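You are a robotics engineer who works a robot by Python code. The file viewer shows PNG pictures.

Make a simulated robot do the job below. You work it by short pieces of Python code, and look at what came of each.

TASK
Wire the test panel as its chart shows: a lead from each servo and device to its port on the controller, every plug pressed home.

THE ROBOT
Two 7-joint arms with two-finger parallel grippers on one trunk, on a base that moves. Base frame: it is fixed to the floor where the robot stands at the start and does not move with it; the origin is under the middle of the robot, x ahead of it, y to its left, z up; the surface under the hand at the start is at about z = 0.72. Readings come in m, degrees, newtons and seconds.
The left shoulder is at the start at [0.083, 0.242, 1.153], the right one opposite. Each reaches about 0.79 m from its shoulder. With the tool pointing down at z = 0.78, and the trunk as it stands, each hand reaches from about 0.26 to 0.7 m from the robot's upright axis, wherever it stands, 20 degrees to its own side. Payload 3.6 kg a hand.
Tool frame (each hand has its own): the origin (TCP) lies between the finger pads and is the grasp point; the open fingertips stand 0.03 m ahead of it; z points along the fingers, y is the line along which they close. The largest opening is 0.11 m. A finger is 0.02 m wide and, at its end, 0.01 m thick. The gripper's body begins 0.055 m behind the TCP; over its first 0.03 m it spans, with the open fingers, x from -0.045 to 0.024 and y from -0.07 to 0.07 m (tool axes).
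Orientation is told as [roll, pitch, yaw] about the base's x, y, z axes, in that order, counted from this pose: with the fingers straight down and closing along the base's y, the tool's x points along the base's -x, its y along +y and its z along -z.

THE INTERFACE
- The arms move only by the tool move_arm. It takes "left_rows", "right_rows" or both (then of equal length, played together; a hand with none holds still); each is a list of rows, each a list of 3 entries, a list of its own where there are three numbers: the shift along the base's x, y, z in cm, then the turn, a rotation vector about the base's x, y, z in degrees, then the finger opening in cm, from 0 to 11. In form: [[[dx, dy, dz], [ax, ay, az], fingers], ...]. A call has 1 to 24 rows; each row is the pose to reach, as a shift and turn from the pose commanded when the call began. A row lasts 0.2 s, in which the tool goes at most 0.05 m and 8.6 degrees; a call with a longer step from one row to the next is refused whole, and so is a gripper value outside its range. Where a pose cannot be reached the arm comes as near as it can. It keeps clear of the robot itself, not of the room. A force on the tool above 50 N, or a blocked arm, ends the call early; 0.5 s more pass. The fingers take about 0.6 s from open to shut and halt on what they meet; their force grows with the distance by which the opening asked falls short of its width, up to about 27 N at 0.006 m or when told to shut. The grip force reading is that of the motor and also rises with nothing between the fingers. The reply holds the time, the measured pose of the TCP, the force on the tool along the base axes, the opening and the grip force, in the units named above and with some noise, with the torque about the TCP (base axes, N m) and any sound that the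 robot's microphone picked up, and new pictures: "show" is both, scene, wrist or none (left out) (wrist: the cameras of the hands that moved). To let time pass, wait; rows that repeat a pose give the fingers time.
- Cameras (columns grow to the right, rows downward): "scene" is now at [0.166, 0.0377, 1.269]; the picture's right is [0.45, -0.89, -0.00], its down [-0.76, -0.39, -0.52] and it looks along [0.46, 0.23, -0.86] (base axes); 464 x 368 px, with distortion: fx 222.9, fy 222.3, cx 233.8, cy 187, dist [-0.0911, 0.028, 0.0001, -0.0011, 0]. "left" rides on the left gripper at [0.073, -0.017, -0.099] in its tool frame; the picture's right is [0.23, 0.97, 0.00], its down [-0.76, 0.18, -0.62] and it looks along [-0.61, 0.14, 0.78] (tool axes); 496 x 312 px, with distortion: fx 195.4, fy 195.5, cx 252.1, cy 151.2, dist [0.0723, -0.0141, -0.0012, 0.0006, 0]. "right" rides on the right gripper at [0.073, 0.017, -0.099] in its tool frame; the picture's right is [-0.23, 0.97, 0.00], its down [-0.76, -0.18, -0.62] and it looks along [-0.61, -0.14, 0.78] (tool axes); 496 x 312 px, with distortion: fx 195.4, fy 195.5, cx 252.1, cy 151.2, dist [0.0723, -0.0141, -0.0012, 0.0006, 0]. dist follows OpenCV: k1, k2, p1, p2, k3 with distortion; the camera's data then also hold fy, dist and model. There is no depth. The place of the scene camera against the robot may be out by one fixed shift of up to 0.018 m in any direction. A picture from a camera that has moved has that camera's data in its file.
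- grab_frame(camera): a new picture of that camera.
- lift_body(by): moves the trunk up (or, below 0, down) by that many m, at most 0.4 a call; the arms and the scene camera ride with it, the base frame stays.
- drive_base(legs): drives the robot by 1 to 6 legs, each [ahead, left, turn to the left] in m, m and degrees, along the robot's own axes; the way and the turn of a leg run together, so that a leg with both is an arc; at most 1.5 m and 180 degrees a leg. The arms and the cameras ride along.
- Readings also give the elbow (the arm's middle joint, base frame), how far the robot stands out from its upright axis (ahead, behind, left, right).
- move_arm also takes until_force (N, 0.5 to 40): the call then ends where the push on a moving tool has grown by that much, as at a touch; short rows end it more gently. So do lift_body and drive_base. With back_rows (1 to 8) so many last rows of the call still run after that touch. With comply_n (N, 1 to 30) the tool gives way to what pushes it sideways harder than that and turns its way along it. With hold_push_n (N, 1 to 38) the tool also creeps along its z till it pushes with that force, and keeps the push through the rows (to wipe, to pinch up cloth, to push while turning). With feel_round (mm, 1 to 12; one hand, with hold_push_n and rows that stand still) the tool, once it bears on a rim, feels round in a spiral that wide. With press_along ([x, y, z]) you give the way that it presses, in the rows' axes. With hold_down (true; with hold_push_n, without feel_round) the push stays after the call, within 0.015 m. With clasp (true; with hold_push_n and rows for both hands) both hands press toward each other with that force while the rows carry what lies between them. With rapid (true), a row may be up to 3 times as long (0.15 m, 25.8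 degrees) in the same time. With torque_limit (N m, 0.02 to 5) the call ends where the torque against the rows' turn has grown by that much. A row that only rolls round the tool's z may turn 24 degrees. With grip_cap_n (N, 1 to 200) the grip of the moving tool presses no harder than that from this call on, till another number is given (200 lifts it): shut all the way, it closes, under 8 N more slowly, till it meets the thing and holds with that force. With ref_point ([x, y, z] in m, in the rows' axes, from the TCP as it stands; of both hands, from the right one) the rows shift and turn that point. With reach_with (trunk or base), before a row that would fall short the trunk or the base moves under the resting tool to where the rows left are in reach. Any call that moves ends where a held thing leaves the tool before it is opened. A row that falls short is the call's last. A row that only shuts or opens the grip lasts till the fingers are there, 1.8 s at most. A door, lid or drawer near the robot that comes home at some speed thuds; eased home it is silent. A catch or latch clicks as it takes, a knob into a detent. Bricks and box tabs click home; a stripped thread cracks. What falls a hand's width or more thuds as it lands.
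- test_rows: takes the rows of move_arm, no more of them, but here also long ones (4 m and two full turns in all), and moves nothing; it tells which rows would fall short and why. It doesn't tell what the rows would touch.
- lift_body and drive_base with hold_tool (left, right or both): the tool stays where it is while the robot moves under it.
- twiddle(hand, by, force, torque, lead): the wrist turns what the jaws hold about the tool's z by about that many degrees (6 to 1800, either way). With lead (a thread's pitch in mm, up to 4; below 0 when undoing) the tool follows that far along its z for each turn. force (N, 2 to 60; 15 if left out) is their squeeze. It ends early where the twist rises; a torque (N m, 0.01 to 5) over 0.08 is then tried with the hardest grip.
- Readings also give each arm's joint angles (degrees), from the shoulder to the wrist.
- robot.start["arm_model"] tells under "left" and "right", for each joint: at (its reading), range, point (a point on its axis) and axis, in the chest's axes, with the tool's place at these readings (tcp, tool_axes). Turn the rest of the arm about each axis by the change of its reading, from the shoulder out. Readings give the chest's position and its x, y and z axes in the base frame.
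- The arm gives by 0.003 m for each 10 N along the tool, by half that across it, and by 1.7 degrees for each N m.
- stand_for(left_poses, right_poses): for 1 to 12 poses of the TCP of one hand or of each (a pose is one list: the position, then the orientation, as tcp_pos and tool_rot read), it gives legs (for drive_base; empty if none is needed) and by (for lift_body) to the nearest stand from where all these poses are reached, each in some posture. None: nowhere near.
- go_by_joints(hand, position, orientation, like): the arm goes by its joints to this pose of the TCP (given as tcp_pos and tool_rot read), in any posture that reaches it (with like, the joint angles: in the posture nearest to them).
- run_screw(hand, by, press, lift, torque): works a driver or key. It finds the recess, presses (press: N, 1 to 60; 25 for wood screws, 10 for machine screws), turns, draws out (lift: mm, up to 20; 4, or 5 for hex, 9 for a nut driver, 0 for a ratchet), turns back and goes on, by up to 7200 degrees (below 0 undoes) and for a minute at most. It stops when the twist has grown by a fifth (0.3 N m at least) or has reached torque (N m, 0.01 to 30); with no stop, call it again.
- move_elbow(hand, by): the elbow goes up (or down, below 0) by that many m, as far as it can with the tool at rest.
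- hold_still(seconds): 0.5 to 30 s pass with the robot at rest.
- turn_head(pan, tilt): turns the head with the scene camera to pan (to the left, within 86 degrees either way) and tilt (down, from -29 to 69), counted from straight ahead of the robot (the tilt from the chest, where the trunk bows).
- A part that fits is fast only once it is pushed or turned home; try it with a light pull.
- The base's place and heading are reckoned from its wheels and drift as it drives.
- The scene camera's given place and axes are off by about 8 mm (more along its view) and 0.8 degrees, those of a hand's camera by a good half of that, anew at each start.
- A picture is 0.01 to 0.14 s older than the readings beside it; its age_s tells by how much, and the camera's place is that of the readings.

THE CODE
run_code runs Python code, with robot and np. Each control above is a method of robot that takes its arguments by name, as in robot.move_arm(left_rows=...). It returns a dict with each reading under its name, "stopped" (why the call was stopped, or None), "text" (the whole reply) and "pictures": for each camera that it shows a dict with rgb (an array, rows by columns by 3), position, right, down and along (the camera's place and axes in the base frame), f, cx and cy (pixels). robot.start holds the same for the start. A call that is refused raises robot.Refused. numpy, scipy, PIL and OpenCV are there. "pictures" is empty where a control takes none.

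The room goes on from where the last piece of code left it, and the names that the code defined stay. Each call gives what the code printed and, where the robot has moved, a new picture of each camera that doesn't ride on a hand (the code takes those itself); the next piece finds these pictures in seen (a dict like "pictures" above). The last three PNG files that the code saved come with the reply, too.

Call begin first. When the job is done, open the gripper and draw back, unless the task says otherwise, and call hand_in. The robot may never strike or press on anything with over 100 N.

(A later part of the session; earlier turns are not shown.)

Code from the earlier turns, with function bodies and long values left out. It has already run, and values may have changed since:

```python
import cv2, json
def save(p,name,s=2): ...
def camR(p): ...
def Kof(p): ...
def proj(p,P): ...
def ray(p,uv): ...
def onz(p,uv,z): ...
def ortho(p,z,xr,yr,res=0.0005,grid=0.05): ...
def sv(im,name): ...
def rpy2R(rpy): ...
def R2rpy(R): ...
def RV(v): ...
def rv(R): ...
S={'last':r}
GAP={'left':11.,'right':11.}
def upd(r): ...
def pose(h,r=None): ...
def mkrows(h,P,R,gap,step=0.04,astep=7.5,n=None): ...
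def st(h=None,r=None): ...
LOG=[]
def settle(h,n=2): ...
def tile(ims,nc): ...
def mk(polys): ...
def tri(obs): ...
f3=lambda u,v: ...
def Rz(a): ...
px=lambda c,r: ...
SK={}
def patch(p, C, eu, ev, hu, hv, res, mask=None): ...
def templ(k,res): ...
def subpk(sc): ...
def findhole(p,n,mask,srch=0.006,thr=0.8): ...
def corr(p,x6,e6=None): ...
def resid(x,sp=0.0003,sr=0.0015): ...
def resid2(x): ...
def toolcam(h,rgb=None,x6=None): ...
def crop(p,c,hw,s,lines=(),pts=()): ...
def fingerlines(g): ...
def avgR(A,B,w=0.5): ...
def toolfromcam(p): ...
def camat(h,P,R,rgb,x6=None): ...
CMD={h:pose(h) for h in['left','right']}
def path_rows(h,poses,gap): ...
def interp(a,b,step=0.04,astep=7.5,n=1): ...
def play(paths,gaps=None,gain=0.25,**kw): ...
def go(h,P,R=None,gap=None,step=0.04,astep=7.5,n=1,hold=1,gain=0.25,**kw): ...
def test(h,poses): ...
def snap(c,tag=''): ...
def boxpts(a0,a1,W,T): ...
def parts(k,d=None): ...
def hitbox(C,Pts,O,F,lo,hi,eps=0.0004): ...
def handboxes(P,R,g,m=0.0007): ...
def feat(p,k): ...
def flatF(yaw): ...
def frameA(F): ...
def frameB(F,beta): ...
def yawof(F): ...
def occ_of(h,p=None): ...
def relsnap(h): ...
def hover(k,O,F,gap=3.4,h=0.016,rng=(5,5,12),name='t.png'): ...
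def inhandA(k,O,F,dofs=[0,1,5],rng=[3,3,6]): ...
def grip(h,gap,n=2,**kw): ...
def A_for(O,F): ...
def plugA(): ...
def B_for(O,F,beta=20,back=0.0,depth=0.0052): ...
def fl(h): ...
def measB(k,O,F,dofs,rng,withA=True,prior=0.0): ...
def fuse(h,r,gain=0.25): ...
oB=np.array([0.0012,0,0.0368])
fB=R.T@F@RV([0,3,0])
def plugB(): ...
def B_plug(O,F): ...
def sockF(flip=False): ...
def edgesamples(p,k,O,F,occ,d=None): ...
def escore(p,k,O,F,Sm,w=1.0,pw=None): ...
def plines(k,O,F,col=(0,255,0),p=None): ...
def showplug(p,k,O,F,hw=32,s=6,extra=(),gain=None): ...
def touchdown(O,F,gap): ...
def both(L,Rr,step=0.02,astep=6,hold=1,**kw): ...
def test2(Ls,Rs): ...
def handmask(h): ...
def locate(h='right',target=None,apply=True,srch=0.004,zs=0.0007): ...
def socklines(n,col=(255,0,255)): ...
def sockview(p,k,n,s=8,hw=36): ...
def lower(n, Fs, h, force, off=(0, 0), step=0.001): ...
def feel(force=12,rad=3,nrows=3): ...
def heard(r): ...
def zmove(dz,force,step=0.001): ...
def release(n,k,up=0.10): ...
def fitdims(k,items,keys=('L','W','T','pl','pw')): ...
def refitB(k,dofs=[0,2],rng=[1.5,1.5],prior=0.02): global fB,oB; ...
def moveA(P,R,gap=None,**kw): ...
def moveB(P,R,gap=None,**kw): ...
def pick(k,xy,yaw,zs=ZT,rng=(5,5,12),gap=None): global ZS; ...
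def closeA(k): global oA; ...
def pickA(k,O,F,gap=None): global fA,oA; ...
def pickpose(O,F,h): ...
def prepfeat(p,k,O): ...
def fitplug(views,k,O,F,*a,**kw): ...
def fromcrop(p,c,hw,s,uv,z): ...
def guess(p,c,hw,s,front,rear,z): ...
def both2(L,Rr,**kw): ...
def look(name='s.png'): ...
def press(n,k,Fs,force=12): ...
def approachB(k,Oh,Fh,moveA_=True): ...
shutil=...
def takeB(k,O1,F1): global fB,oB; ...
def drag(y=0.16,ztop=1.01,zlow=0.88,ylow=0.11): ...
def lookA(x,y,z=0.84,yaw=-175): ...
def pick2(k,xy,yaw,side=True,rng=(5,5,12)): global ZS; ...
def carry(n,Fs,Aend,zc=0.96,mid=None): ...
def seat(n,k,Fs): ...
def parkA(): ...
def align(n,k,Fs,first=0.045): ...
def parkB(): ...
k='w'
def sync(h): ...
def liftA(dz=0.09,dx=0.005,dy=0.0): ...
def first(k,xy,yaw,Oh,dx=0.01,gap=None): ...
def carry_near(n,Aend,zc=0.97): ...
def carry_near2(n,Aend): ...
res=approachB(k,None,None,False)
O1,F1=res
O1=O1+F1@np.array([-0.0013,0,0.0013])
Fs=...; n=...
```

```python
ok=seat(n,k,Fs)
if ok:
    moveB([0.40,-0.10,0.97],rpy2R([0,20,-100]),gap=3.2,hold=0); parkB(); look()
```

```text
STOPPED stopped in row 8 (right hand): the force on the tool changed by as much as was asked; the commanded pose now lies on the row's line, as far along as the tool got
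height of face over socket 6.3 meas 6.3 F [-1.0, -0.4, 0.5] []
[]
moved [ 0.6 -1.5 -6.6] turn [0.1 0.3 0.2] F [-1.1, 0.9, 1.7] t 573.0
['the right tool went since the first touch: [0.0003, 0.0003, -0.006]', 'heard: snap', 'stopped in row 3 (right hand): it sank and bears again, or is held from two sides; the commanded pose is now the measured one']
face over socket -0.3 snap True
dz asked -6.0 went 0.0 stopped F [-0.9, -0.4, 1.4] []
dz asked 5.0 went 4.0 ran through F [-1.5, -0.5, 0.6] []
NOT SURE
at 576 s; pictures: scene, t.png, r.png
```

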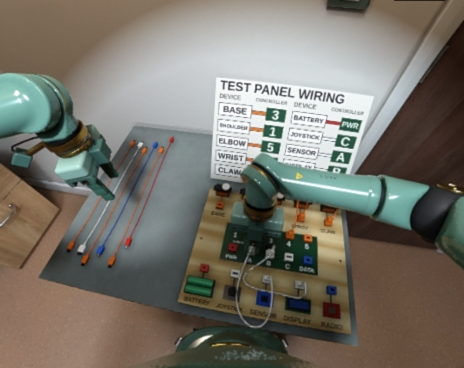

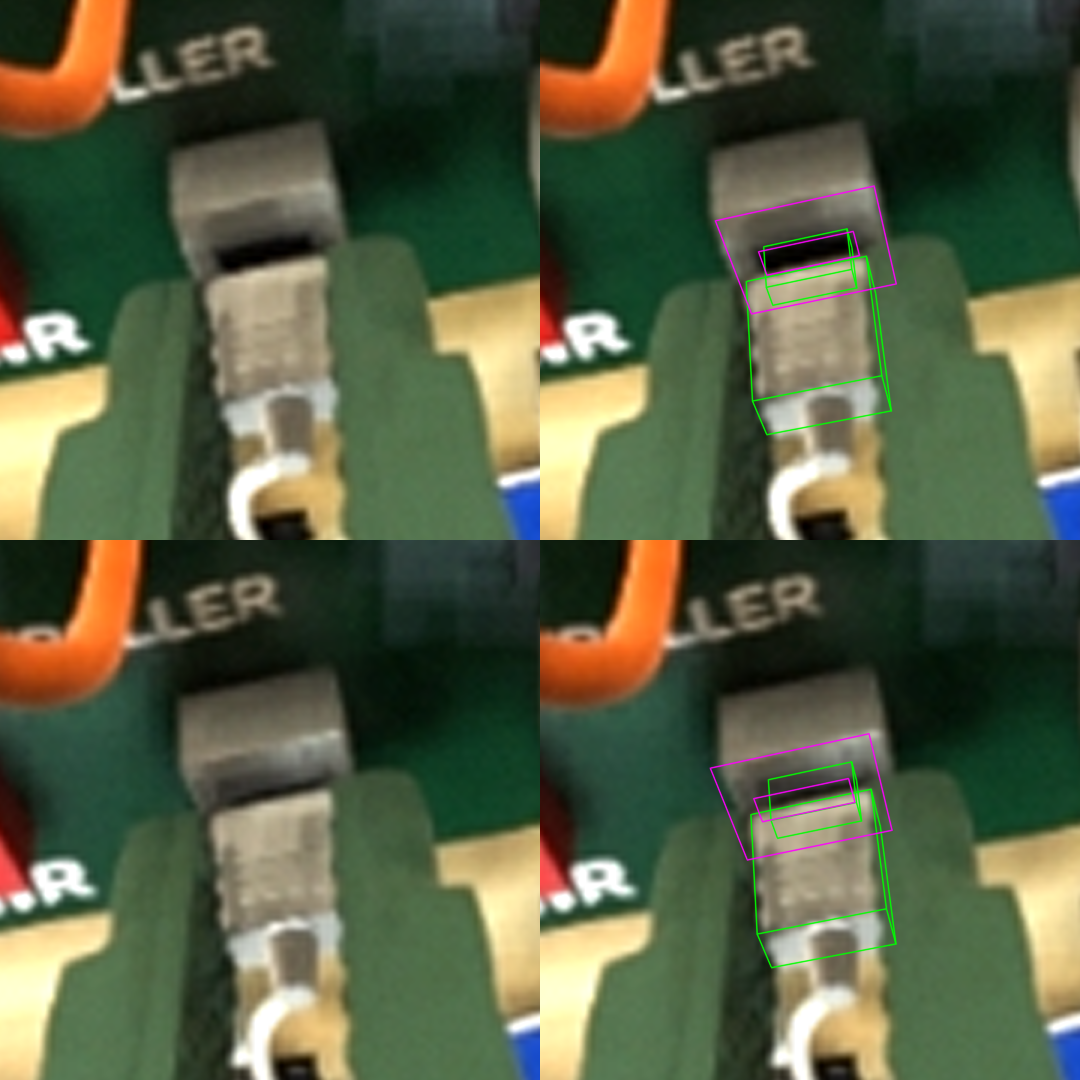

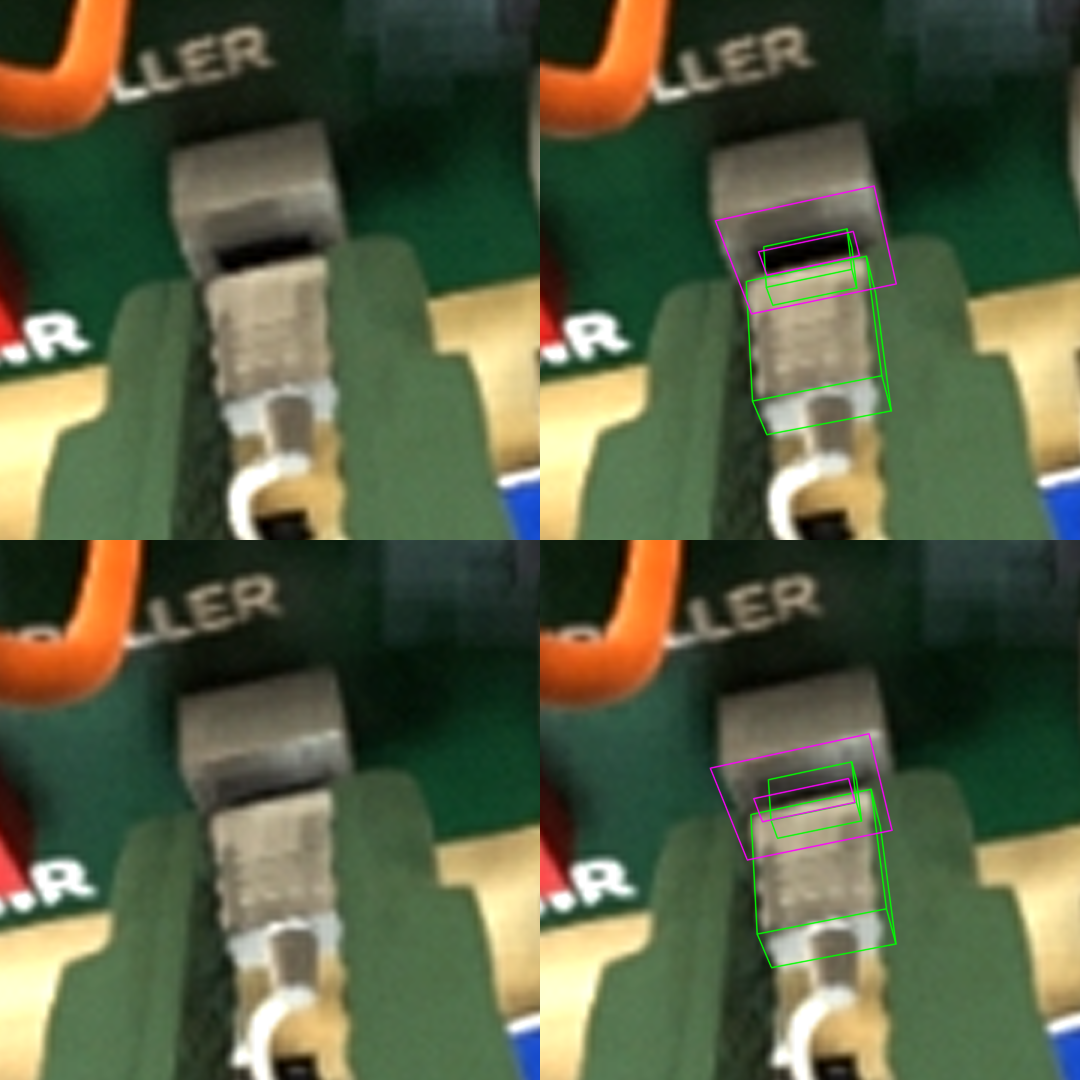

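```python
def zstep(dz):
    P0,R=CMD['right']
    r=upd(robot.move_arm(right_rows=path_rows('right',[(P0+[0,0,dz],R)]*4,GAP['right']))); CMD['right']=(P0+[0,0,dz],R)
    print('dz',dz*1000,'z',r['right_tcp_pos'][2],'F',r['right_ft_force'],'T',r['right_wrist_torque'],heard(r),r['stopped'] or ''); return r
for i in range(9):
    r=zstep(-0.001)
    if r['right_ft_force'][2]>11: break
p=relsnap('right'); sv(sockview(p,k,n,6,45),'t.png')
```

```text
dz -1.0 z 0.788 F [-2.2, -0.9, -0.4] T [-0.01, 0.0, 0.01] [] 
dz -1.0 z 0.788 F [-1.8, -0.9, 0.2] T [0.0, 0.04, -0.02] [] 
dz -1.0 z 0.788 F [-1.0, -0.9, 1.0] T [-0.01, 0.07, 0.01] [] 
dz -1.0 z 0.7879 F [-1.6, -0.7, 5.0] T [-0.05, 0.14, 0.02] [] 
dz -1.0 z 0.7883 F [-1.4, -0.2, 5.5] T [-0.02, 0.13, 0.01] [] 
dz -1.0 z 0.7867 F [-1.4, -0.9, 4.7] T [-0.01, 0.1, 0.0] [] 
dz -1.0 z 0.7851 F [-4.0, -1.3, 4.7] T [-0.04, 0.18, 0.0] [] 
dz -1.0 z 0.7848 F [-3.5, -2.6, 7.8] T [-0.03, 0.21, 0.02] [] 
dz -1.0 z 0.7847 F [-2.0, -0.9, 11.1] T [0.04, 0.21, 0.0] []
at 584 s; pictures: scene, t.png
```

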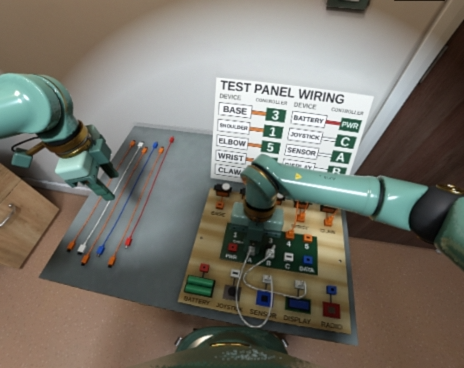

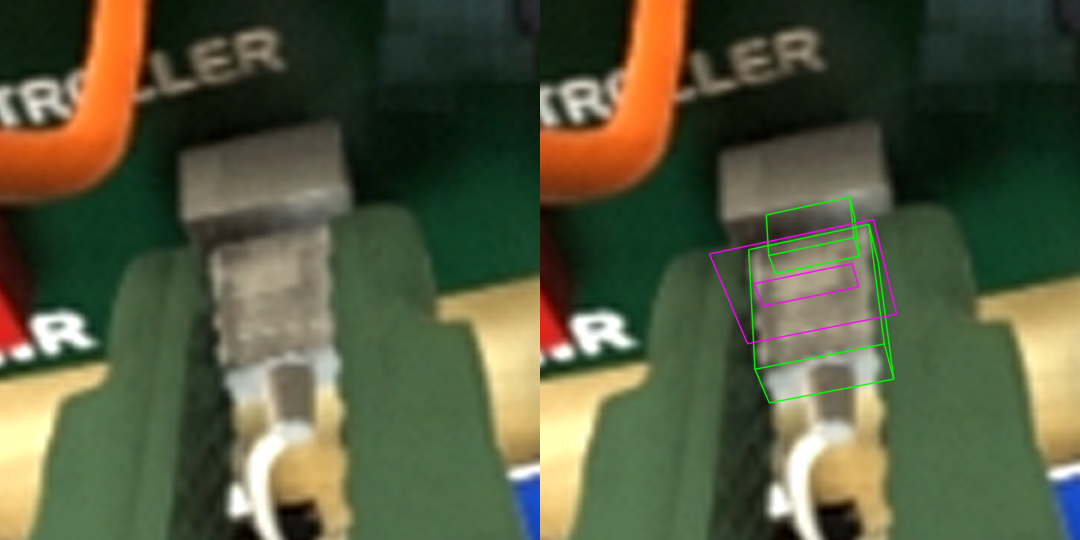

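```python
for i in range(9):
    r=zstep(0.001 if r['right_ft_force'][2]>1 else 0.0005)
    if r['right_ft_force'][2]<-2.3: break
```

```text
dz 1.0 z 0.7847 F [-2.2, -1.4, 9.1] T [-0.04, 0.19, 0.03] [] 
dz 1.0 z 0.7847 F [-1.6, -1.6, 6.4] T [-0.06, 0.14, 0.03] [] 
dz 1.0 z 0.7847 F [-1.5, -1.1, 3.2] T [-0.03, 0.07, 0.0] [] 
dz 1.0 z 0.7848 F [-2.4, 0.5, 0.5] T [-0.03, 0.08, -0.01] [] 
dz 0.5 z 0.7849 F [-0.9, 3.1, 0.3] T [0.06, 0.04, 0.0] [] 
dz 0.5 z 0.7849 F [-1.1, 2.1, -0.4] T [0.11, 0.07, -0.02] [] 
dz 0.5 z 0.7862 F [-2.6, 1.3, 0.1] T [0.06, 0.07, 0.0] [] 
dz 0.5 z 0.7862 F [-3.2, 0.9, -0.1] T [0.08, 0.1, -0.01] [] 
dz 0.5 z 0.7872 F [-2.9, 0.5, 0.5] T [0.01, 0.08, -0.02] []
at 593 s; pictures: scene
```

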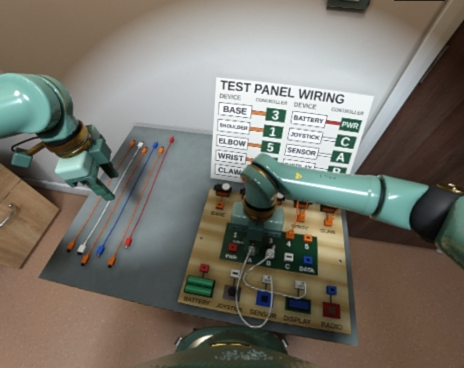

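```python
P,R=CMD['right']; go('right',P+[0,0,0.016],step=0.002,hold=2,gain=0); sync('right'); st('right')
go('right',*B_plug(SK[n]+[0,0,0.022],Fs),step=0.008,hold=2); upd(robot.hold_still(seconds=1.0)); refitB(k,[0,2,4],[1.5,1.5,6]); print(oB,np.degrees(np.arctan2(fB[0,0],fB[2,0])))
p,d=locate('right',n); im1=sockview(p,k,n,6,45)
go('right',*B_plug(SK[n]+[0,0,0.0125],Fs),step=0.004,hold=2,gain=0); upd(robot.hold_still(seconds=0.6)); p,d=locate('right',n); im2=sockview(p,k,n,6,45)
sv(np.vstack([im1,im2]),'t.png')
```

```text
right [ 0.3606 -0.0514  0.8041] [  0.  -18.1 170.3] F [0.3, 0.3, -0.6] gap 0.015 g 26.7 J [64, 22, -85, 98, -138, 106, 50] elb [ 0.32 -0.33  1.02] t 595.9 
refit [ 0.1  0.  -0.8] score 0.58
[2.30780357e-03 1.59853335e-17 3.61144820e-02] 18.70584087746856
holes {'1': [-1.5, -0.3], 'PWR': [-1.4, -0.3], 'A': [-1.5, -0.3], 'C': [-1.8, -0.8], 'DATA': [-2.0, -1.2], 'BATTERY': [-0.8, -0.6], 'RADIO': [-1.9, -1.0]} corr [ 1.4  0.2 -0.3]
holes {'1': [0.2, -1.0], 'PWR': [0.4, -1.1], 'C': [0.3, -0.8], 'DATA': [0.1, -0.8], 'BATTERY': [1.1, -1.2]} corr [0.  0.9 0.2]
at 599 s; pictures: scene, t.png
```

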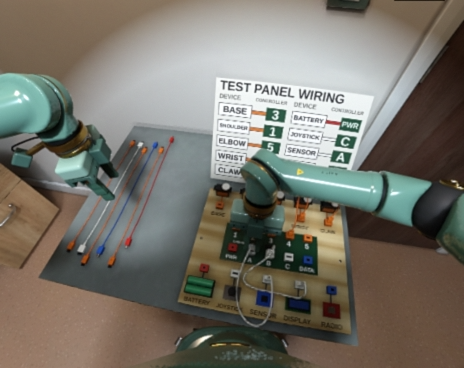

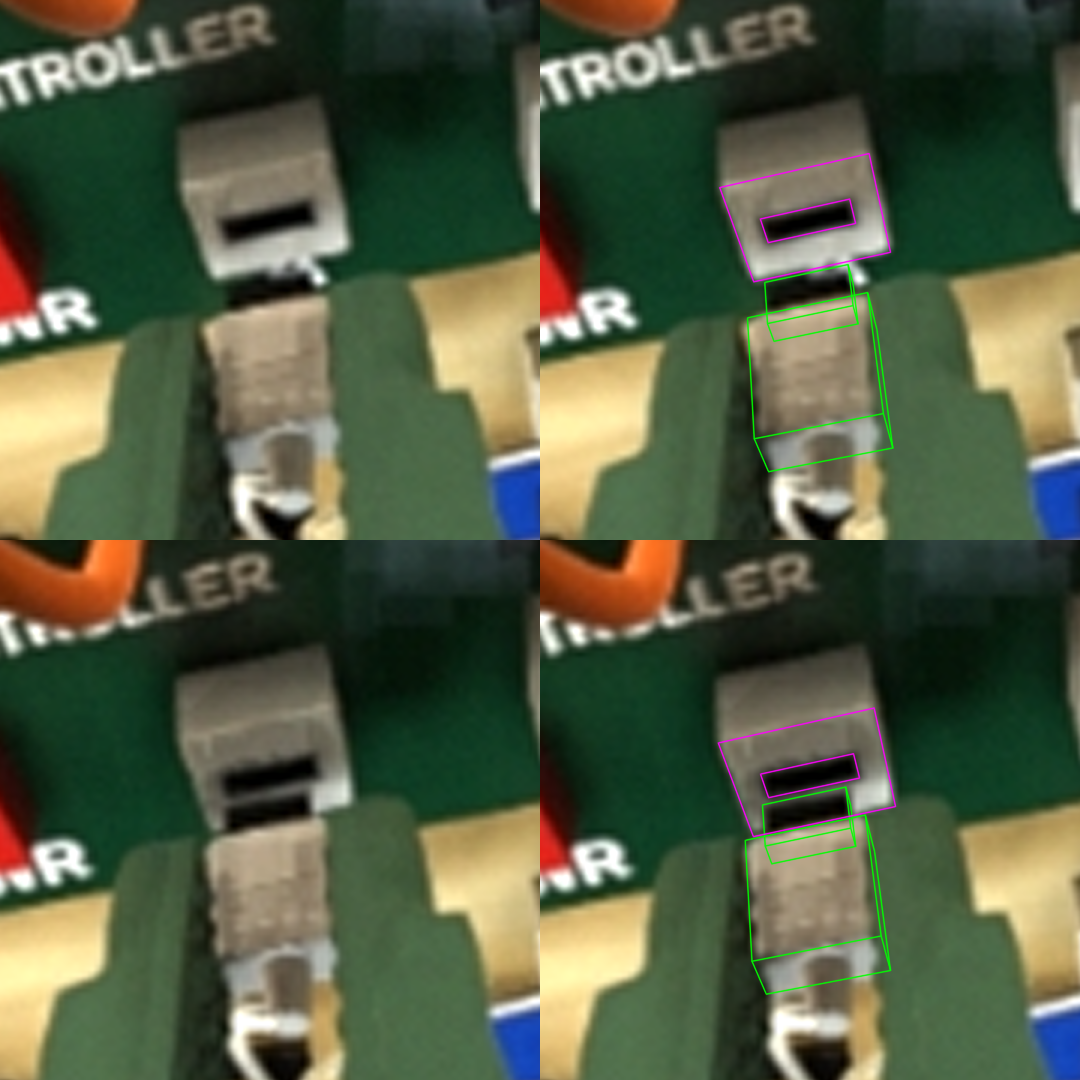

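```python
go('right',*B_plug(SK[n]+[0,0,0.009],Fs),step=0.002,hold=2,gain=0); st('right')
for i in range(16):
    r=zstep(-0.001)
    if r['right_ft_force'][2]>10: break
p=relsnap('right'); sv(sockview(p,k,n,6,45),'t.png')
```

```text
right [ 0.3617 -0.0531  0.7923] [ 1.000e-01 -1.870e+01  1.703e+02] F [0.6, -0.3, 0.4] gap 0.015 g 26.7 J [64, 22, -86, 96, -138, 105, 49] elb [ 0.32 -0.33  1.02] t 600.2 
dz -1.0 z 0.7932 F [0.3, -0.7, 0.0] T [0.03, -0.03, 0.0] [] 
dz -1.0 z 0.7925 F [-1.2, -0.4, 0.8] T [0.05, 0.05, -0.01] [] 
dz -1.0 z 0.7927 F [-0.9, 1.1, 2.2] T [0.02, 0.09, -0.01] [] 
dz -1.0 z 0.7901 F [-2.7, 1.0, 4.6] T [0.03, 0.13, -0.03] [] 
dz -1.0 z 0.7898 F [-0.9, 0.4, 4.5] T [0.02, 0.09, 0.02] [] 
dz -1.0 z 0.7893 F [-0.1, 1.8, 4.7] T [0.05, 0.1, -0.05] [] 
dz -1.0 z 0.7898 F [-1.9, 2.0, 4.9] T [0.07, 0.12, 0.01] [] 
dz -1.0 z 0.7889 F [-0.8, 1.1, 6.9] T [0.06, 0.1, 0.0] [] 
dz -1.0 z 0.7866 F [-1.5, 1.2, 5.2] T [0.04, 0.11, -0.01] [] 
dz -1.0 z 0.785 F [-1.1, -0.6, 4.5] T [0.02, 0.08, 0.03] ['heard: snap'] 
dz -1.0 z 0.785 F [-1.7, -0.9, 5.4] T [0.02, 0.1, 0.01] [] 
dz -1.0 z 0.7849 F [-1.9, 0.5, 9.6] T [0.05, 0.13, -0.01] [] 
dz -1.0 z 0.7848 F [-2.6, -0.4, 11.8] T [0.06, 0.18, 0.03] []
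at 612 s; pictures: scene, t.png
```

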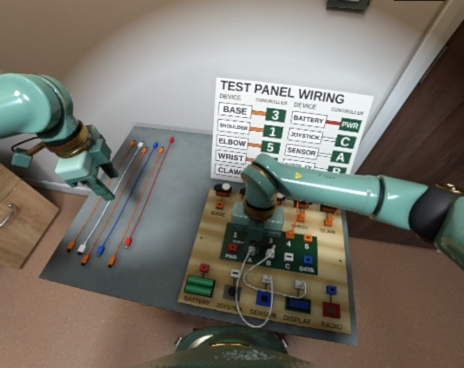

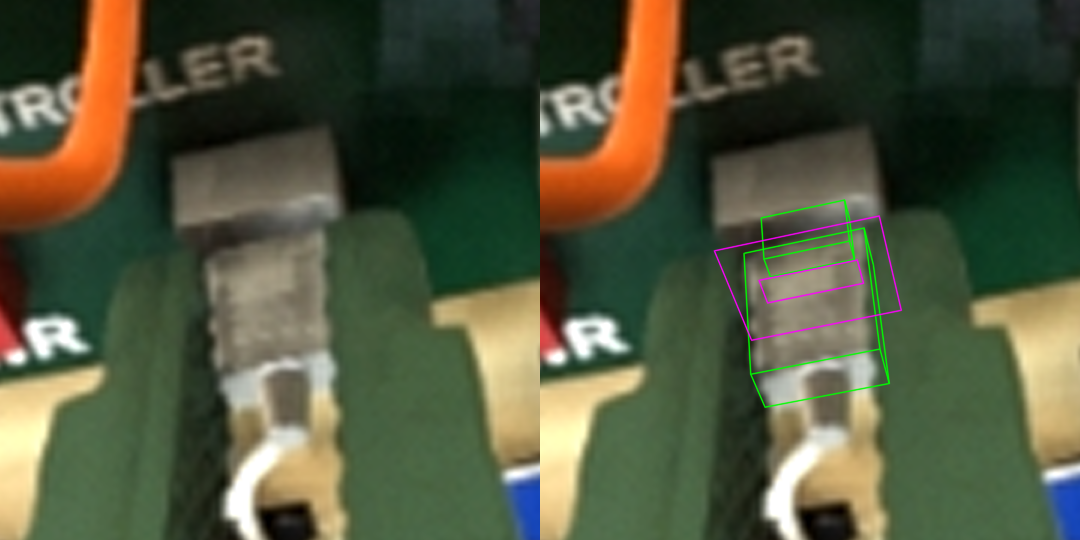

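```python
for i in range(10):
    r=zstep(0.001 if r['right_ft_force'][2]>2.5 else 0.0004)
    if r['right_ft_force'][2]<-2.0: break
```

```text
dz 1.0 z 0.7848 F [-2.3, 1.3, 5.9] T [0.06, 0.23, 0.03] [] 
dz 1.0 z 0.7848 F [-2.3, 1.4, 6.7] T [0.04, 0.14, -0.05] [] 
dz 1.0 z 0.7848 F [-1.7, 1.6, 4.3] T [0.06, 0.14, 0.02] [] 
dz 1.0 z 0.7849 F [-1.4, 2.0, 0.6] T [0.09, 0.09, -0.02] [] 
dz 0.4 z 0.7849 F [-1.0, 2.3, 0.9] T [0.1, 0.08, -0.02] [] 
dz 0.4 z 0.7849 F [-1.6, 3.0, 1.8] T [0.08, 0.06, 0.0] [] 
dz 0.4 z 0.7849 F [-1.0, 3.4, -0.2] T [0.1, 0.0, -0.02] [] 
dz 0.4 z 0.7849 F [-0.7, 2.8, -0.3] T [0.1, 0.03, -0.02] [] 
dz 0.4 z 0.7867 F [-0.5, -0.4, 0.0] T [0.0, -0.01, -0.05] [] 
dz 0.4 z 0.7865 F [-2.6, 0.4, 0.4] T [0.01, 0.08, 0.02] []
at 622 s; pictures: scene
```

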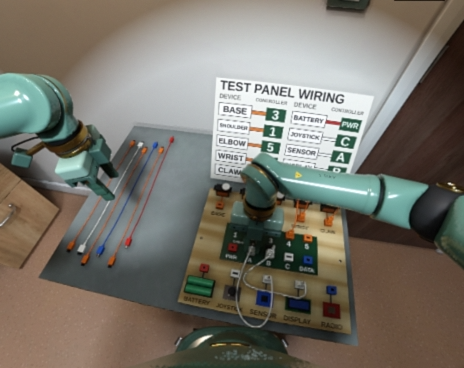

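```python
pref=LOG[-1]
def travel(p,pref,box=(85,118,232,275)):
    a=cv2.cvtColor(np.asarray(pref['rgb']).astype(np.uint8),cv2.COLOR_RGB2GRAY).astype(np.float32); b=cv2.cvtColor(np.asarray(p['rgb']).astype(np.uint8),cv2.COLOR_RGB2GRAY).astype(np.float32)
    r0,r1,c0,c1=box; T=cv2.resize(a[r0:r1,c0:c1],None,fx=4,fy=4,interpolation=cv2.INTER_CUBIC); I=cv2.resize(b[r0-9:r1+9,c0-9:c1+9],None,fx=4,fy=4,interpolation=cv2.INTER_CUBIC)
    q=subpk(cv2.matchTemplate(I,T,cv2.TM_CCOEFF_NORMED)); return None if q is None else (round(q[0],2),round(-q[1]/4/0.92,2),round(q[2]/4/1.25,2))
box=(92,113,240,270)
p=snap('right'); print('up mm',travel(p,pref,box))
for i in range(5):
    r=zstep(0.0004); p=snap('right'); t=travel(p,pref,box); print('   up mm',t)
    if r['right_ft_force'][2]<-2.0 or (t and t[1]>2.5): break
sv(np.hstack([crop(pref,(252,122),40,7),crop(p,(252,122),40,7)]),'t.png')
```

```text
up mm (0.94, np.float32(1.95), np.float32(0.17))
dz 0.4 z 0.7868 F [-3.3, 1.7, -0.5] T [0.05, 0.13, 0.0] [] 
   up mm (0.93, np.float32(2.14), np.float32(0.16))
dz 0.4 z 0.7868 F [-3.7, 2.8, 0.5] T [0.06, 0.1, 0.01] [] 
   up mm (0.93, np.float32(2.14), np.float32(0.12))
dz 0.4 z 0.7887 F [-3.9, 1.7, -1.4] T [0.06, 0.14, -0.01] [] 
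   up mm (0.9, np.float32(4.46), np.float32(-0.37))
at 624 s; pictures: scene, t.png
```

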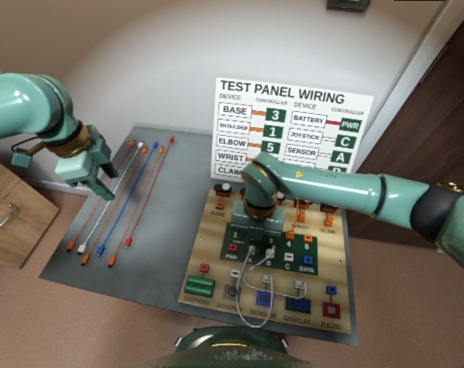

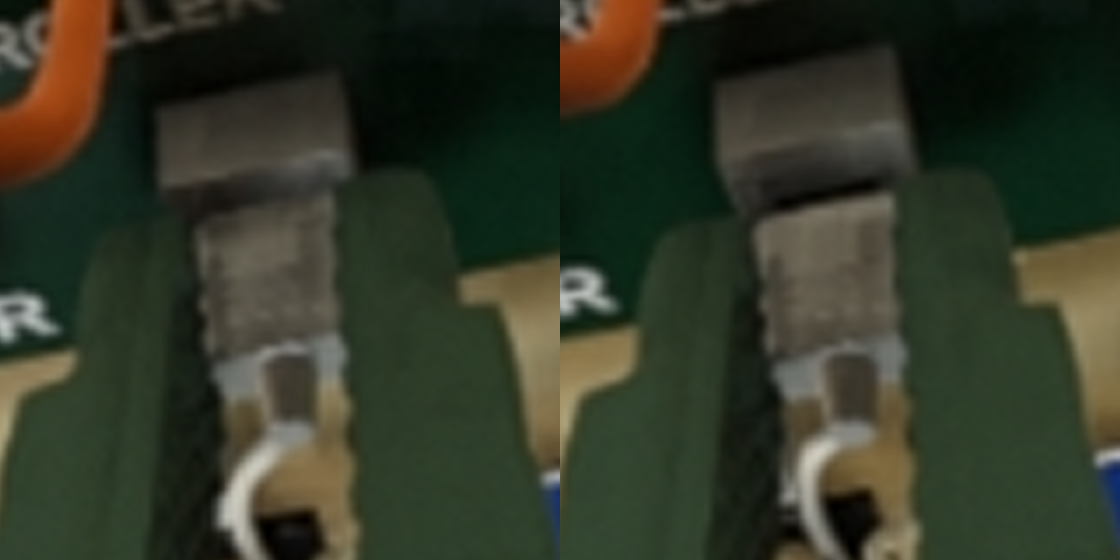

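```python
def pushhome(force=12,rows=12):
    Pm0=pose('right')[0]; P0,R=CMD['right']
    r=upd(robot.move_arm(right_rows=[[[0,0,0],[0,0,0],0]]*rows,hold_push_n=force,press_along=[0,0,-1]))
    print('z',r['right_tcp_pos'][2],'F',r['right_ft_force'],'T',r['right_wrist_torque'],[l for l in r['text'].split('\n') if not l.startswith(('left','right_','trunk','robot','stands','chest','head','time','right joints'))]); return r
r=pushhome(14,14); p=snap('right'); print(travel(p,pref,box))
r=upd(robot.hold_still(seconds=0.6)); print(r['right_ft_force'],heard(r))
```

```text
z 0.7842 F [-4.9, -0.5, 13.0] T [-0.03, 0.35, 0.01] []
(1.0, np.float32(0.04), np.float32(0.12))
[-4.7, -1.5, 12.3] []
at 628 s; pictures: scene
```

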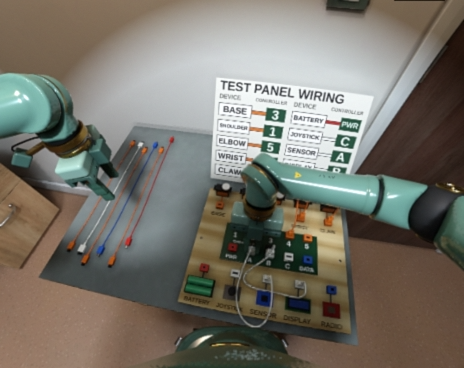

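```python
def nudge(d,n=4,**kw):
    rows=[[[float(v*100) for v in d],[0,0,0],GAP['right']]]*n
    r=upd(robot.move_arm(right_rows=rows,**kw)); print('d',np.round(np.array(d)*1000,1),'F',r['right_ft_force'],'T',r['right_wrist_torque'],heard(r),r['stopped'] or ''); return r
def relax(fz=1.0,it=4):
    for i in range(it):
        F=np.array(S['last']['right_ft_force'])-[0,0,fz]
        if np.abs(F[:2]).max()<1.0 and abs(F[2])<1.5: break
        nudge(F*np.array([0.00014,0.00014,0.00028]))
relax(1.5)
p=snap('right'); print(travel(p,pref,box))
rows=[[[0,0,0.02*(i+1)],[0,0,0],0] for i in range(20)]
r=upd(robot.move_arm(right_rows=rows,until_force=3)); print(r['right_ft_force'],r['stopped'],heard(r))
p=snap('right'); print(travel(p,pref,box))
```

```text
d [-0.7 -0.2  3. ] F [-2.3, -0.5, 7.0] T [0.0, 0.19, 0.01] [] 
d [-0.3 -0.1  1.5] F [-0.9, 2.2, 2.1] T [0.08, 0.1, 0.01] [] 
d [-0.1  0.3  0.2] F [-2.6, 1.3, 3.3] T [0.07, 0.11, 0.02] [] 
d [-0.4  0.2  0.5] F [-2.1, 2.0, 4.2] T [0.05, 0.11, 0.0] [] 
(1.0, np.float32(0.05), np.float32(0.05))
[1.2, -0.8, 0.4] None []
(0.97, np.float32(1.11), np.float32(-0.1))
at 636 s; pictures: scene
```

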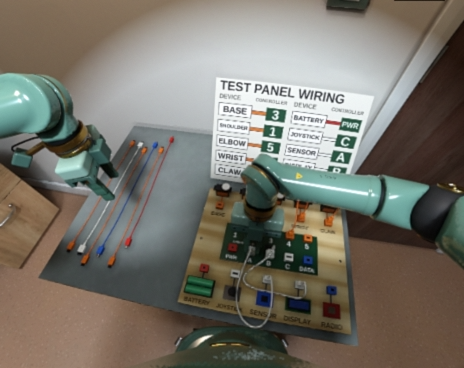

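```python
sync('right'); P,R=CMD['right']; go('right',P+[0,0,0.018],step=0.002,hold=2,gain=0); sync('right')
align(n,k,Fs,first=0.022)
P,R=B_plug(SK[n]+[0,0,0.0095],Fs); go('right',P,R,hold=1,gain=0)
r=feel(12,3); p=snap('right'); print(travel(p,pref,box))
r=upd(robot.hold_still(seconds=1.0)); print(r['right_ft_force'],r['right_wrist_torque'])
```

```text
refit [ 0.  -0.2] score 0.53
holes {'1': [-1.3, -0.4], 'PWR': [-1.2, -0.3], 'A': [-1.4, -0.1], 'C': [-1.7, -0.6], 'DATA': [-2.0, -1.1], 'BATTERY': [-0.6, -0.6], 'RADIO': [-2.3, -1.4]} corr [ 1.3  0.1 -0.2]
holes {'PWR': [0.6, -0.9], 'C': [0.0, -0.1], 'DATA': [-0.2, -0.2], 'BATTERY': [1.8, -1.5]} corr [0.3 0.3 0.5]
right [ 0.3608 -0.0505  0.798 ] [-1.000e-01 -1.870e+01  1.703e+02] F [-0.7, 0.4, 0.0] gap 0.015 g 27.6 J [64, 22, -86, 96, -137, 105, 50] elb [ 0.32 -0.33  1.02] t 643.3 
moved [  1.3  -1.4 -10.6] turn [-0.1  0.5  0.2] F [-2.6, -0.7, 1.7] t 647.2
['the right tool went since the first touch: [0.0006, 0.0003, -0.0046]', 'heard: snap', 'stopped in row 3 (right hand): it sank and bears again, or is held from two sides; the commanded pose is now the measured one']
(0.99, np.float32(0.2), np.float32(0.38))
[-0.9, -1.2, 1.5] [-0.03, 0.06, -0.01]
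at 648 s; pictures: scene, t.png
```

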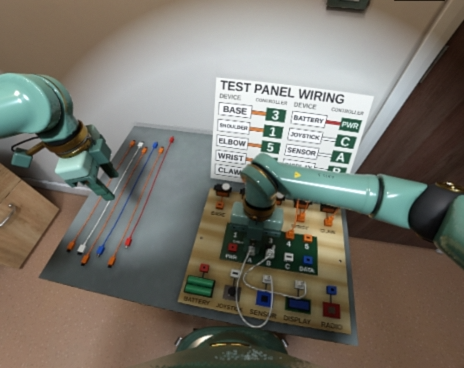

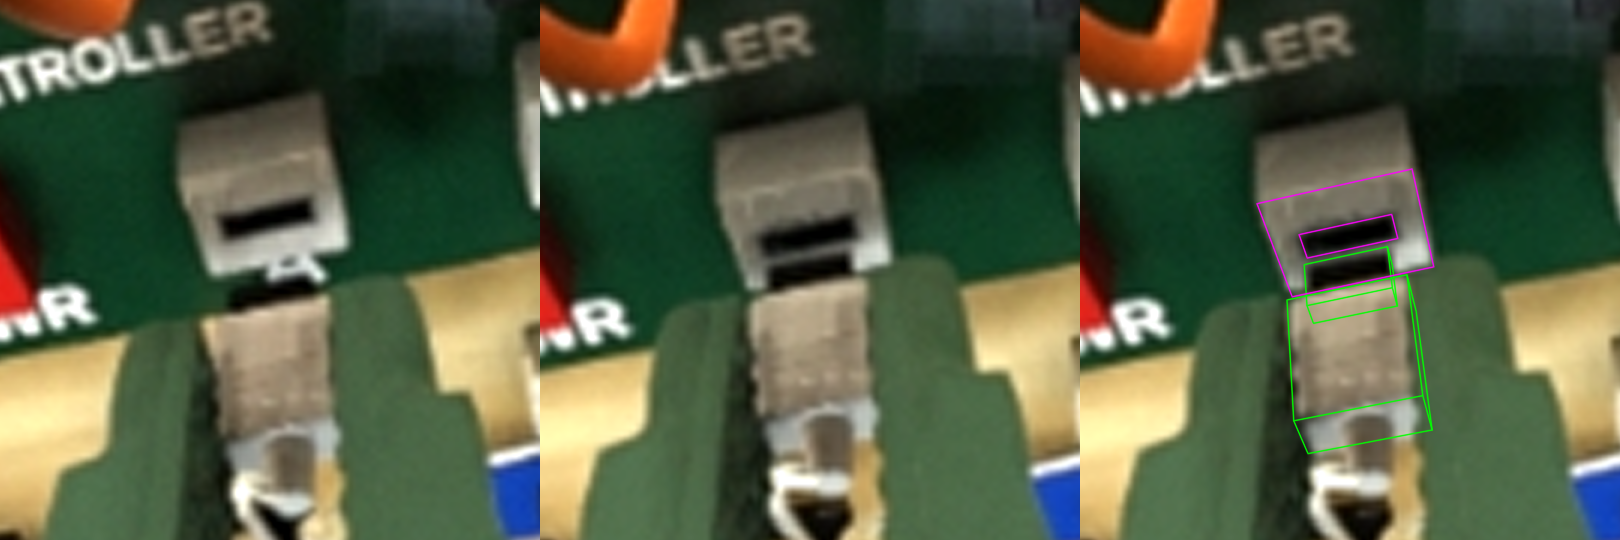

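```python
pref2=LOG[-1]
for j in range(3):
    rows=[[[0,0,0.01*(i+1)],[0,0,0],0] for i in range(14)]
    r=upd(robot.move_arm(right_rows=rows,until_force=2.5)); print(r['right_ft_force'],r['stopped'],heard(r))
    r2=upd(robot.hold_still(seconds=1.0)); p=snap('right'); t=travel(p,pref2,box); print('  mean',r2['right_ft_force'],t)
    if r2['right_ft_force'][2]<-1.5 or t[1]>0.8: break
```

```text
[-1.8, 0.2, 0.1] stopped in row 10 (right hand): the force on the tool changed by as much as was asked; the commanded pose now lies on the row's line, as far along as the tool got []
  mean [-2.1, -0.1, 2.4] (1.0, np.float32(0.07), np.float32(-0.03))
[-0.9, 0.5, 1.1] stopped in row 9 (right hand): the force on the tool changed by as much as was asked; the commanded pose now lies on the row's line, as far along as the tool got []
  mean [-2.2, -0.2, 1.7] (0.99, np.float32(0.11), np.float32(-0.12))
[-1.4, 0.0, 0.3] None []
  mean [-1.1, -0.5, 0.4] (0.98, np.float32(1.0), np.float32(-0.14))
at 660 s; pictures: scene
```

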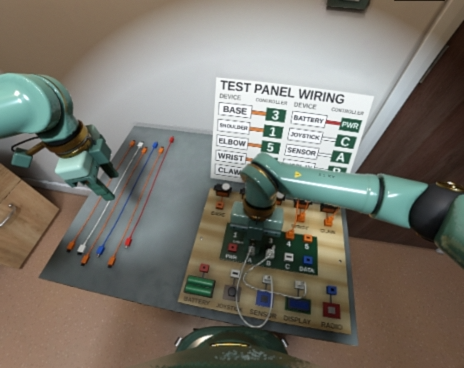

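```python
for f in (8,16,25):
    r=pushhome(f,12); p=snap('right'); print(f,travel(p,pref2,box),'in hand',travel(p,pref2,(122,140,246,262)))
sv(np.hstack([crop(pref2,(252,122),40,7),crop(p,(252,122),40,7)]),'t.png')
```

```text
z 0.7839 F [-1.4, -3.2, 8.2] T [-0.06, 0.14, 0.05] []
8 (0.99, np.float32(-0.1), np.float32(0.08)) in hand (0.98, np.float32(-0.02), np.float32(-0.0))
z 0.7838 F [-2.5, -3.9, 18.2] T [-0.09, 0.26, 0.03] []
16 (0.99, np.float32(-0.13), np.float32(0.14)) in hand (0.99, np.float32(-0.02), np.float32(-0.0))
z 0.7837 F [-3.1, -6.5, 26.5] T [-0.17, 0.4, 0.05] []
25 (0.99, np.float32(-0.3), np.float32(0.18)) in hand (0.97, np.float32(-0.04), np.float32(-0.01))
at 668 s; pictures: scene, t.png
```

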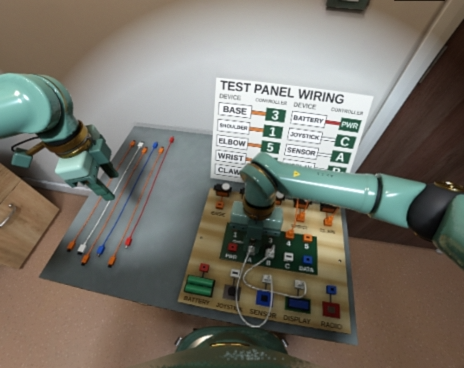

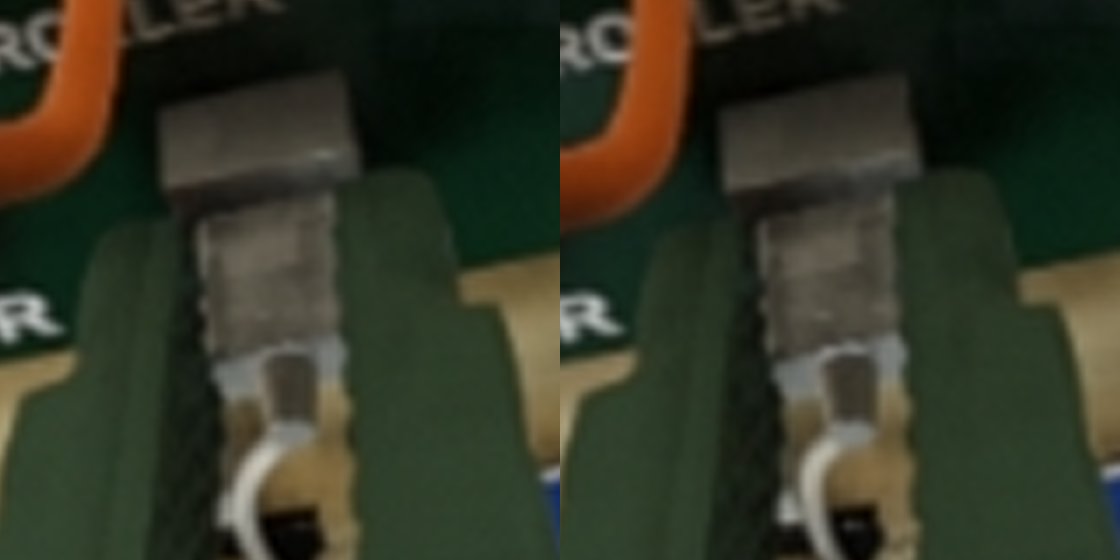

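```python
relax(1.0,3)
for i in range(8):
    r=nudge([0,0,0.001]); p=snap('right'); t=travel(p,pref2,box); print(t)
    if t[1]>1.3 or r['right_ft_force'][2]<-3: break
pa_=p
r=upd(robot.move_arm(right_rows=[[[0,0,0],[0,0,0],2.6]]*3)); GAP['right']=2.6; print(heard(r)); upd(robot.hold_still(seconds=1.0))
p=snap('right'); print('socket',travel(p,pa_,box),'plug',travel(p,pa_,(120,141,247,261)))
sv(np.hstack([crop(pa_,(252,122),40,7),crop(p,(252,122),40,7)]),'t.png')
```

```text
d [-0.4 -0.9  7.1] F [-0.2, 1.1, 3.6] T [0.05, 0.07, 0.01] [] 
d [-0.   0.2  0.7] F [-1.8, 2.4, 2.9] T [0.06, 0.1, 0.0] [] 
d [-0.3  0.3  0.5] F [0.3, 2.2, 2.3] T [0.11, 0.03, 0.02] [] 
d [0. 0. 1.] F [0.1, 2.9, -0.4] T [0.14, 0.0, 0.0] [] 
(1.0, np.float32(-0.05), np.float32(0.01))
d [0. 0. 1.] F [0.7, 3.7, 1.2] T [0.11, -0.02, 0.03] [] 
(1.0, np.float32(-0.02), np.float32(-0.11))
d [0. 0. 1.] F [1.4, 0.1, -0.7] T [0.03, -0.11, 0.01] [] 
(1.0, np.float32(0.06), np.float32(-0.11))
d [0. 0. 1.] F [1.8, -0.1, -0.1] T [0.0, -0.09, 0.01] [] 
(0.99, np.float32(0.06), np.float32(-0.12))
d [0. 0. 1.] F [1.3, 0.2, 0.1] T [-0.02, -0.13, 0.03] [] 
(0.97, np.float32(1.17), np.float32(-0.22))
d [0. 0. 1.] F [1.9, -0.4, -0.1] T [-0.03, -0.12, 0.0] [] 
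(0.93, np.float32(2.17), np.float32(-0.18))
[]
socket (0.93, np.float32(0.37), np.float32(-0.87)) plug (0.51, np.float32(-6.04), np.float32(4.04))
at 678 s; pictures: scene, t.png
```

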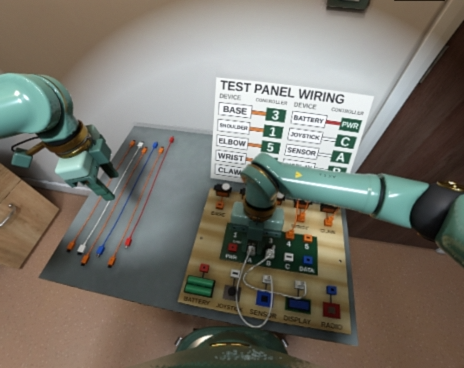

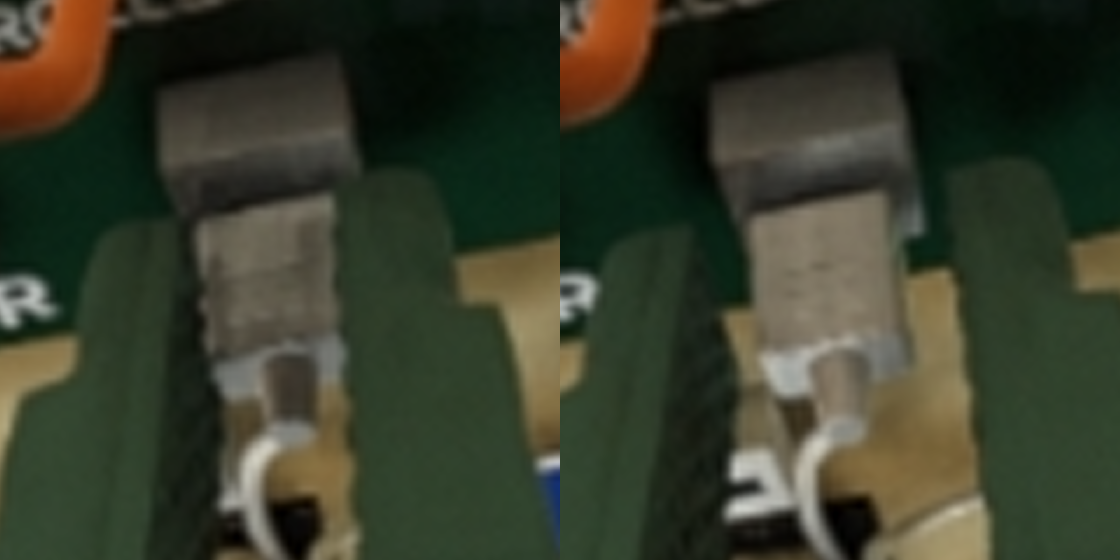

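```python
sync('right'); grip('right',0,3)
P,R=CMD['right']; go('right',P+[0,0,0.018],step=0.002,hold=2,gain=0); sync('right')
refitB(k,[0,2,4],[2,2,8],prior=0.005); print(oB,np.degrees(np.arctan2(fB[0,0],fB[2,0])))
align(n,k,Fs,first=0.022)
go('right',*B_plug(SK[n]+[0,0,0.008],Fs),step=0.002,hold=2,gain=0)
for i in range(18):
    r=zstep(-0.001)
    if heard(r) or r['right_ft_force'][2]>10: break
p=snap('right'); print(travel(p,pref2,box))
```

```text
right [ 0.3617 -0.0507  0.7871] [  0.2 -19.1 170.2] F [-0.5, -0.6, 0.8] gap 0.0154 g 26.6 J [64, 21, -86, 94, -137, 104, 50] elb [ 0.32 -0.33  1.02] t 679.6 
refit [-0.1 -0.2 -2.6] score 0.55
[2.26498361e-03 2.14310953e-17 3.60880472e-02] 21.33297902305298
refit [ 0.2 -0.1] score 0.57
holes {'1': [-0.9, 0.1], 'PWR': [-1.0, -0.1], 'A': [-1.0, -0.0], 'C': [-1.1, -0.7], 'DATA': [-1.3, -1.1], 'BATTERY': [-1.1, 0.1], 'RADIO': [-1.4, -1.4]} corr [ 0.6  0.1 -0.5]
holes {'PWR': [0.1, -0.5], 'C': [0.1, -0.8], 'DATA': [-0.0, -1.1], 'BATTERY': [0.4, -0.5]} corr [-0.3  0.7 -0.3]
right [ 0.3633 -0.0512  0.7961] [  0.  -21.3 170.3] F [0.3, 0.9, 0.1] gap 0.0154 g 25.9 J [65, 21, -86, 94, -134, 105, 48] elb [ 0.32 -0.33  1.02] t 686.0 
dz -1.0 z 0.7913 F [-2.5, -0.1, 1.0] T [-0.02, 0.1, 0.0] [] 
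dz -1.0 z 0.7913 F [-3.0, 0.0, 0.5] T [-0.03, 0.12, 0.06] [] 
dz -1.0 z 0.7899 F [-2.6, 0.5, 1.1] T [0.02, 0.04, 0.0] [] 
dz -1.0 z 0.7896 F [-1.8, -0.9, 3.9] T [-0.04, 0.11, -0.04] [] 
dz -1.0 z 0.7893 F [-3.4, 0.5, 3.0] T [0.04, 0.18, 0.02] [] 
dz -1.0 z 0.7882 F [-3.3, -0.3, 5.1] T [-0.01, 0.22, 0.0] [] 
dz -1.0 z 0.7878 F [-4.7, -1.0, 5.9] T [-0.02, 0.22, -0.01] [] 
dz -1.0 z 0.7859 F [-4.5, 0.9, 5.3] T [0.08, 0.24, 0.0] [] 
dz -1.0 z 0.7853 F [-5.1, 1.5, 5.2] T [0.06, 0.23, -0.03] [] 
dz -1.0 z 0.7845 F [-4.1, 0.9, 5.2] T [0.05, 0.19, -0.04] ['heard: snap'] 
(0.99, np.float32(0.15), np.float32(-0.35))
at 696 s; pictures: scene, t.png
```

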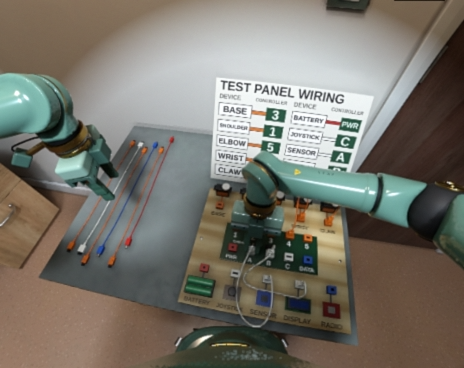

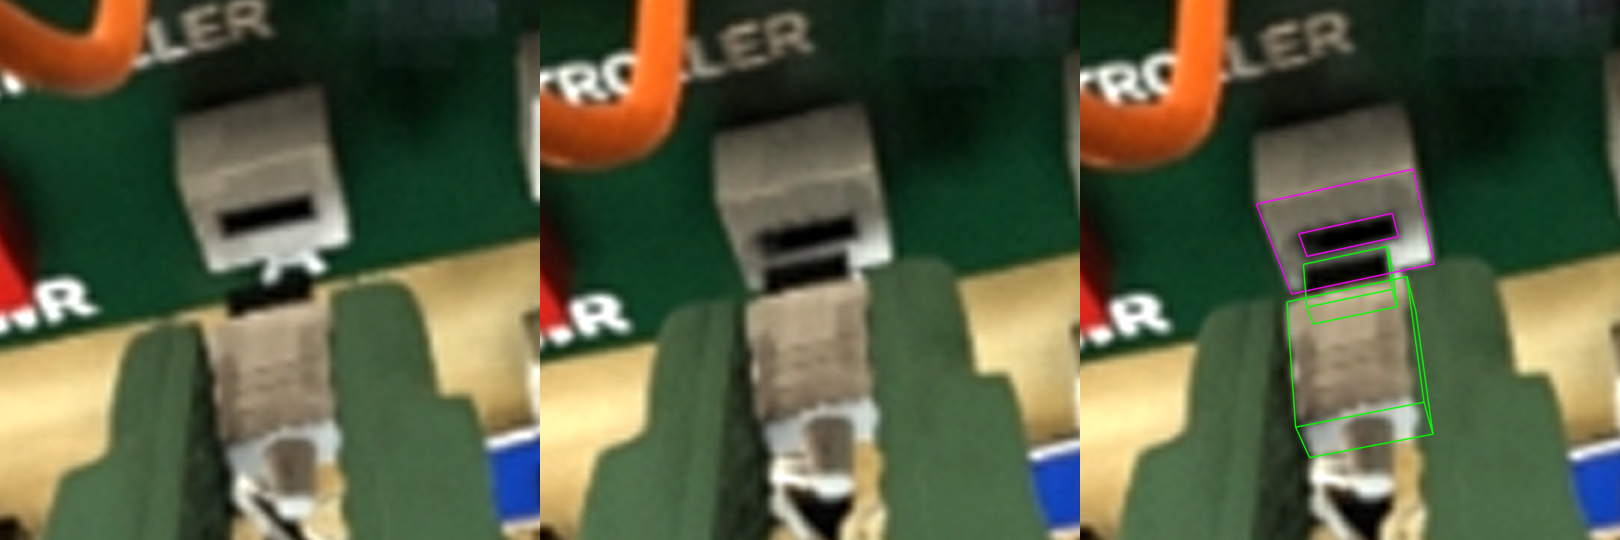

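```python
r=upd(robot.move_arm(right_rows=[[[0,0,0],[0,0,0],2.4]]*3)); GAP['right']=2.4; print(heard(r)); upd(robot.hold_still(seconds=1.0))
pa_=snap('right'); print('after opening',travel(pa_,p,box))
nudge([0,0,0.0015])
r=upd(robot.move_arm(right_rows=[[[0,0,0],[0,0,0],0]]*3)); GAP['right']=0; r=upd(robot.hold_still(seconds=1.0)); print(r['right_ft_force'],r['right_finger_gap'])
pref3=snap('right')
for i in range(8):
    r=nudge([0,0,0.0006],5); p=snap('right'); t=travel(p,pref3,box); print(t)
    if t[1]>1.0 or r['right_ft_force'][2]<-3: break
sv(np.hstack([crop(q,(252,122),36,7) for q in(pa_,pref3,p)]),'t.png')
```

```text
[]
after opening (0.94, np.float32(0.01), np.float32(-0.33))
d [0.  0.  1.5] F [-0.2, -1.1, -0.1] T [-0.01, -0.01, 0.0] [] 
[1.8, 1.2, -0.6] 0.0151
d [0.  0.  0.6] F [0.6, -0.6, 0.3] T [-0.01, 0.0, 0.0] [] 
(1.0, np.float32(-0.0), np.float32(-0.0))
d [0.  0.  0.6] F [0.9, -0.1, 0.6] T [-0.03, -0.1, -0.02] [] 
(1.0, np.float32(0.01), np.float32(0.01))
d [0.  0.  0.6] F [2.3, 0.8, -3.8] T [0.02, -0.18, 0.01] [] 
(1.0, np.float32(-0.01), np.float32(-0.03))
at 705 s; pictures: scene, t.png
```

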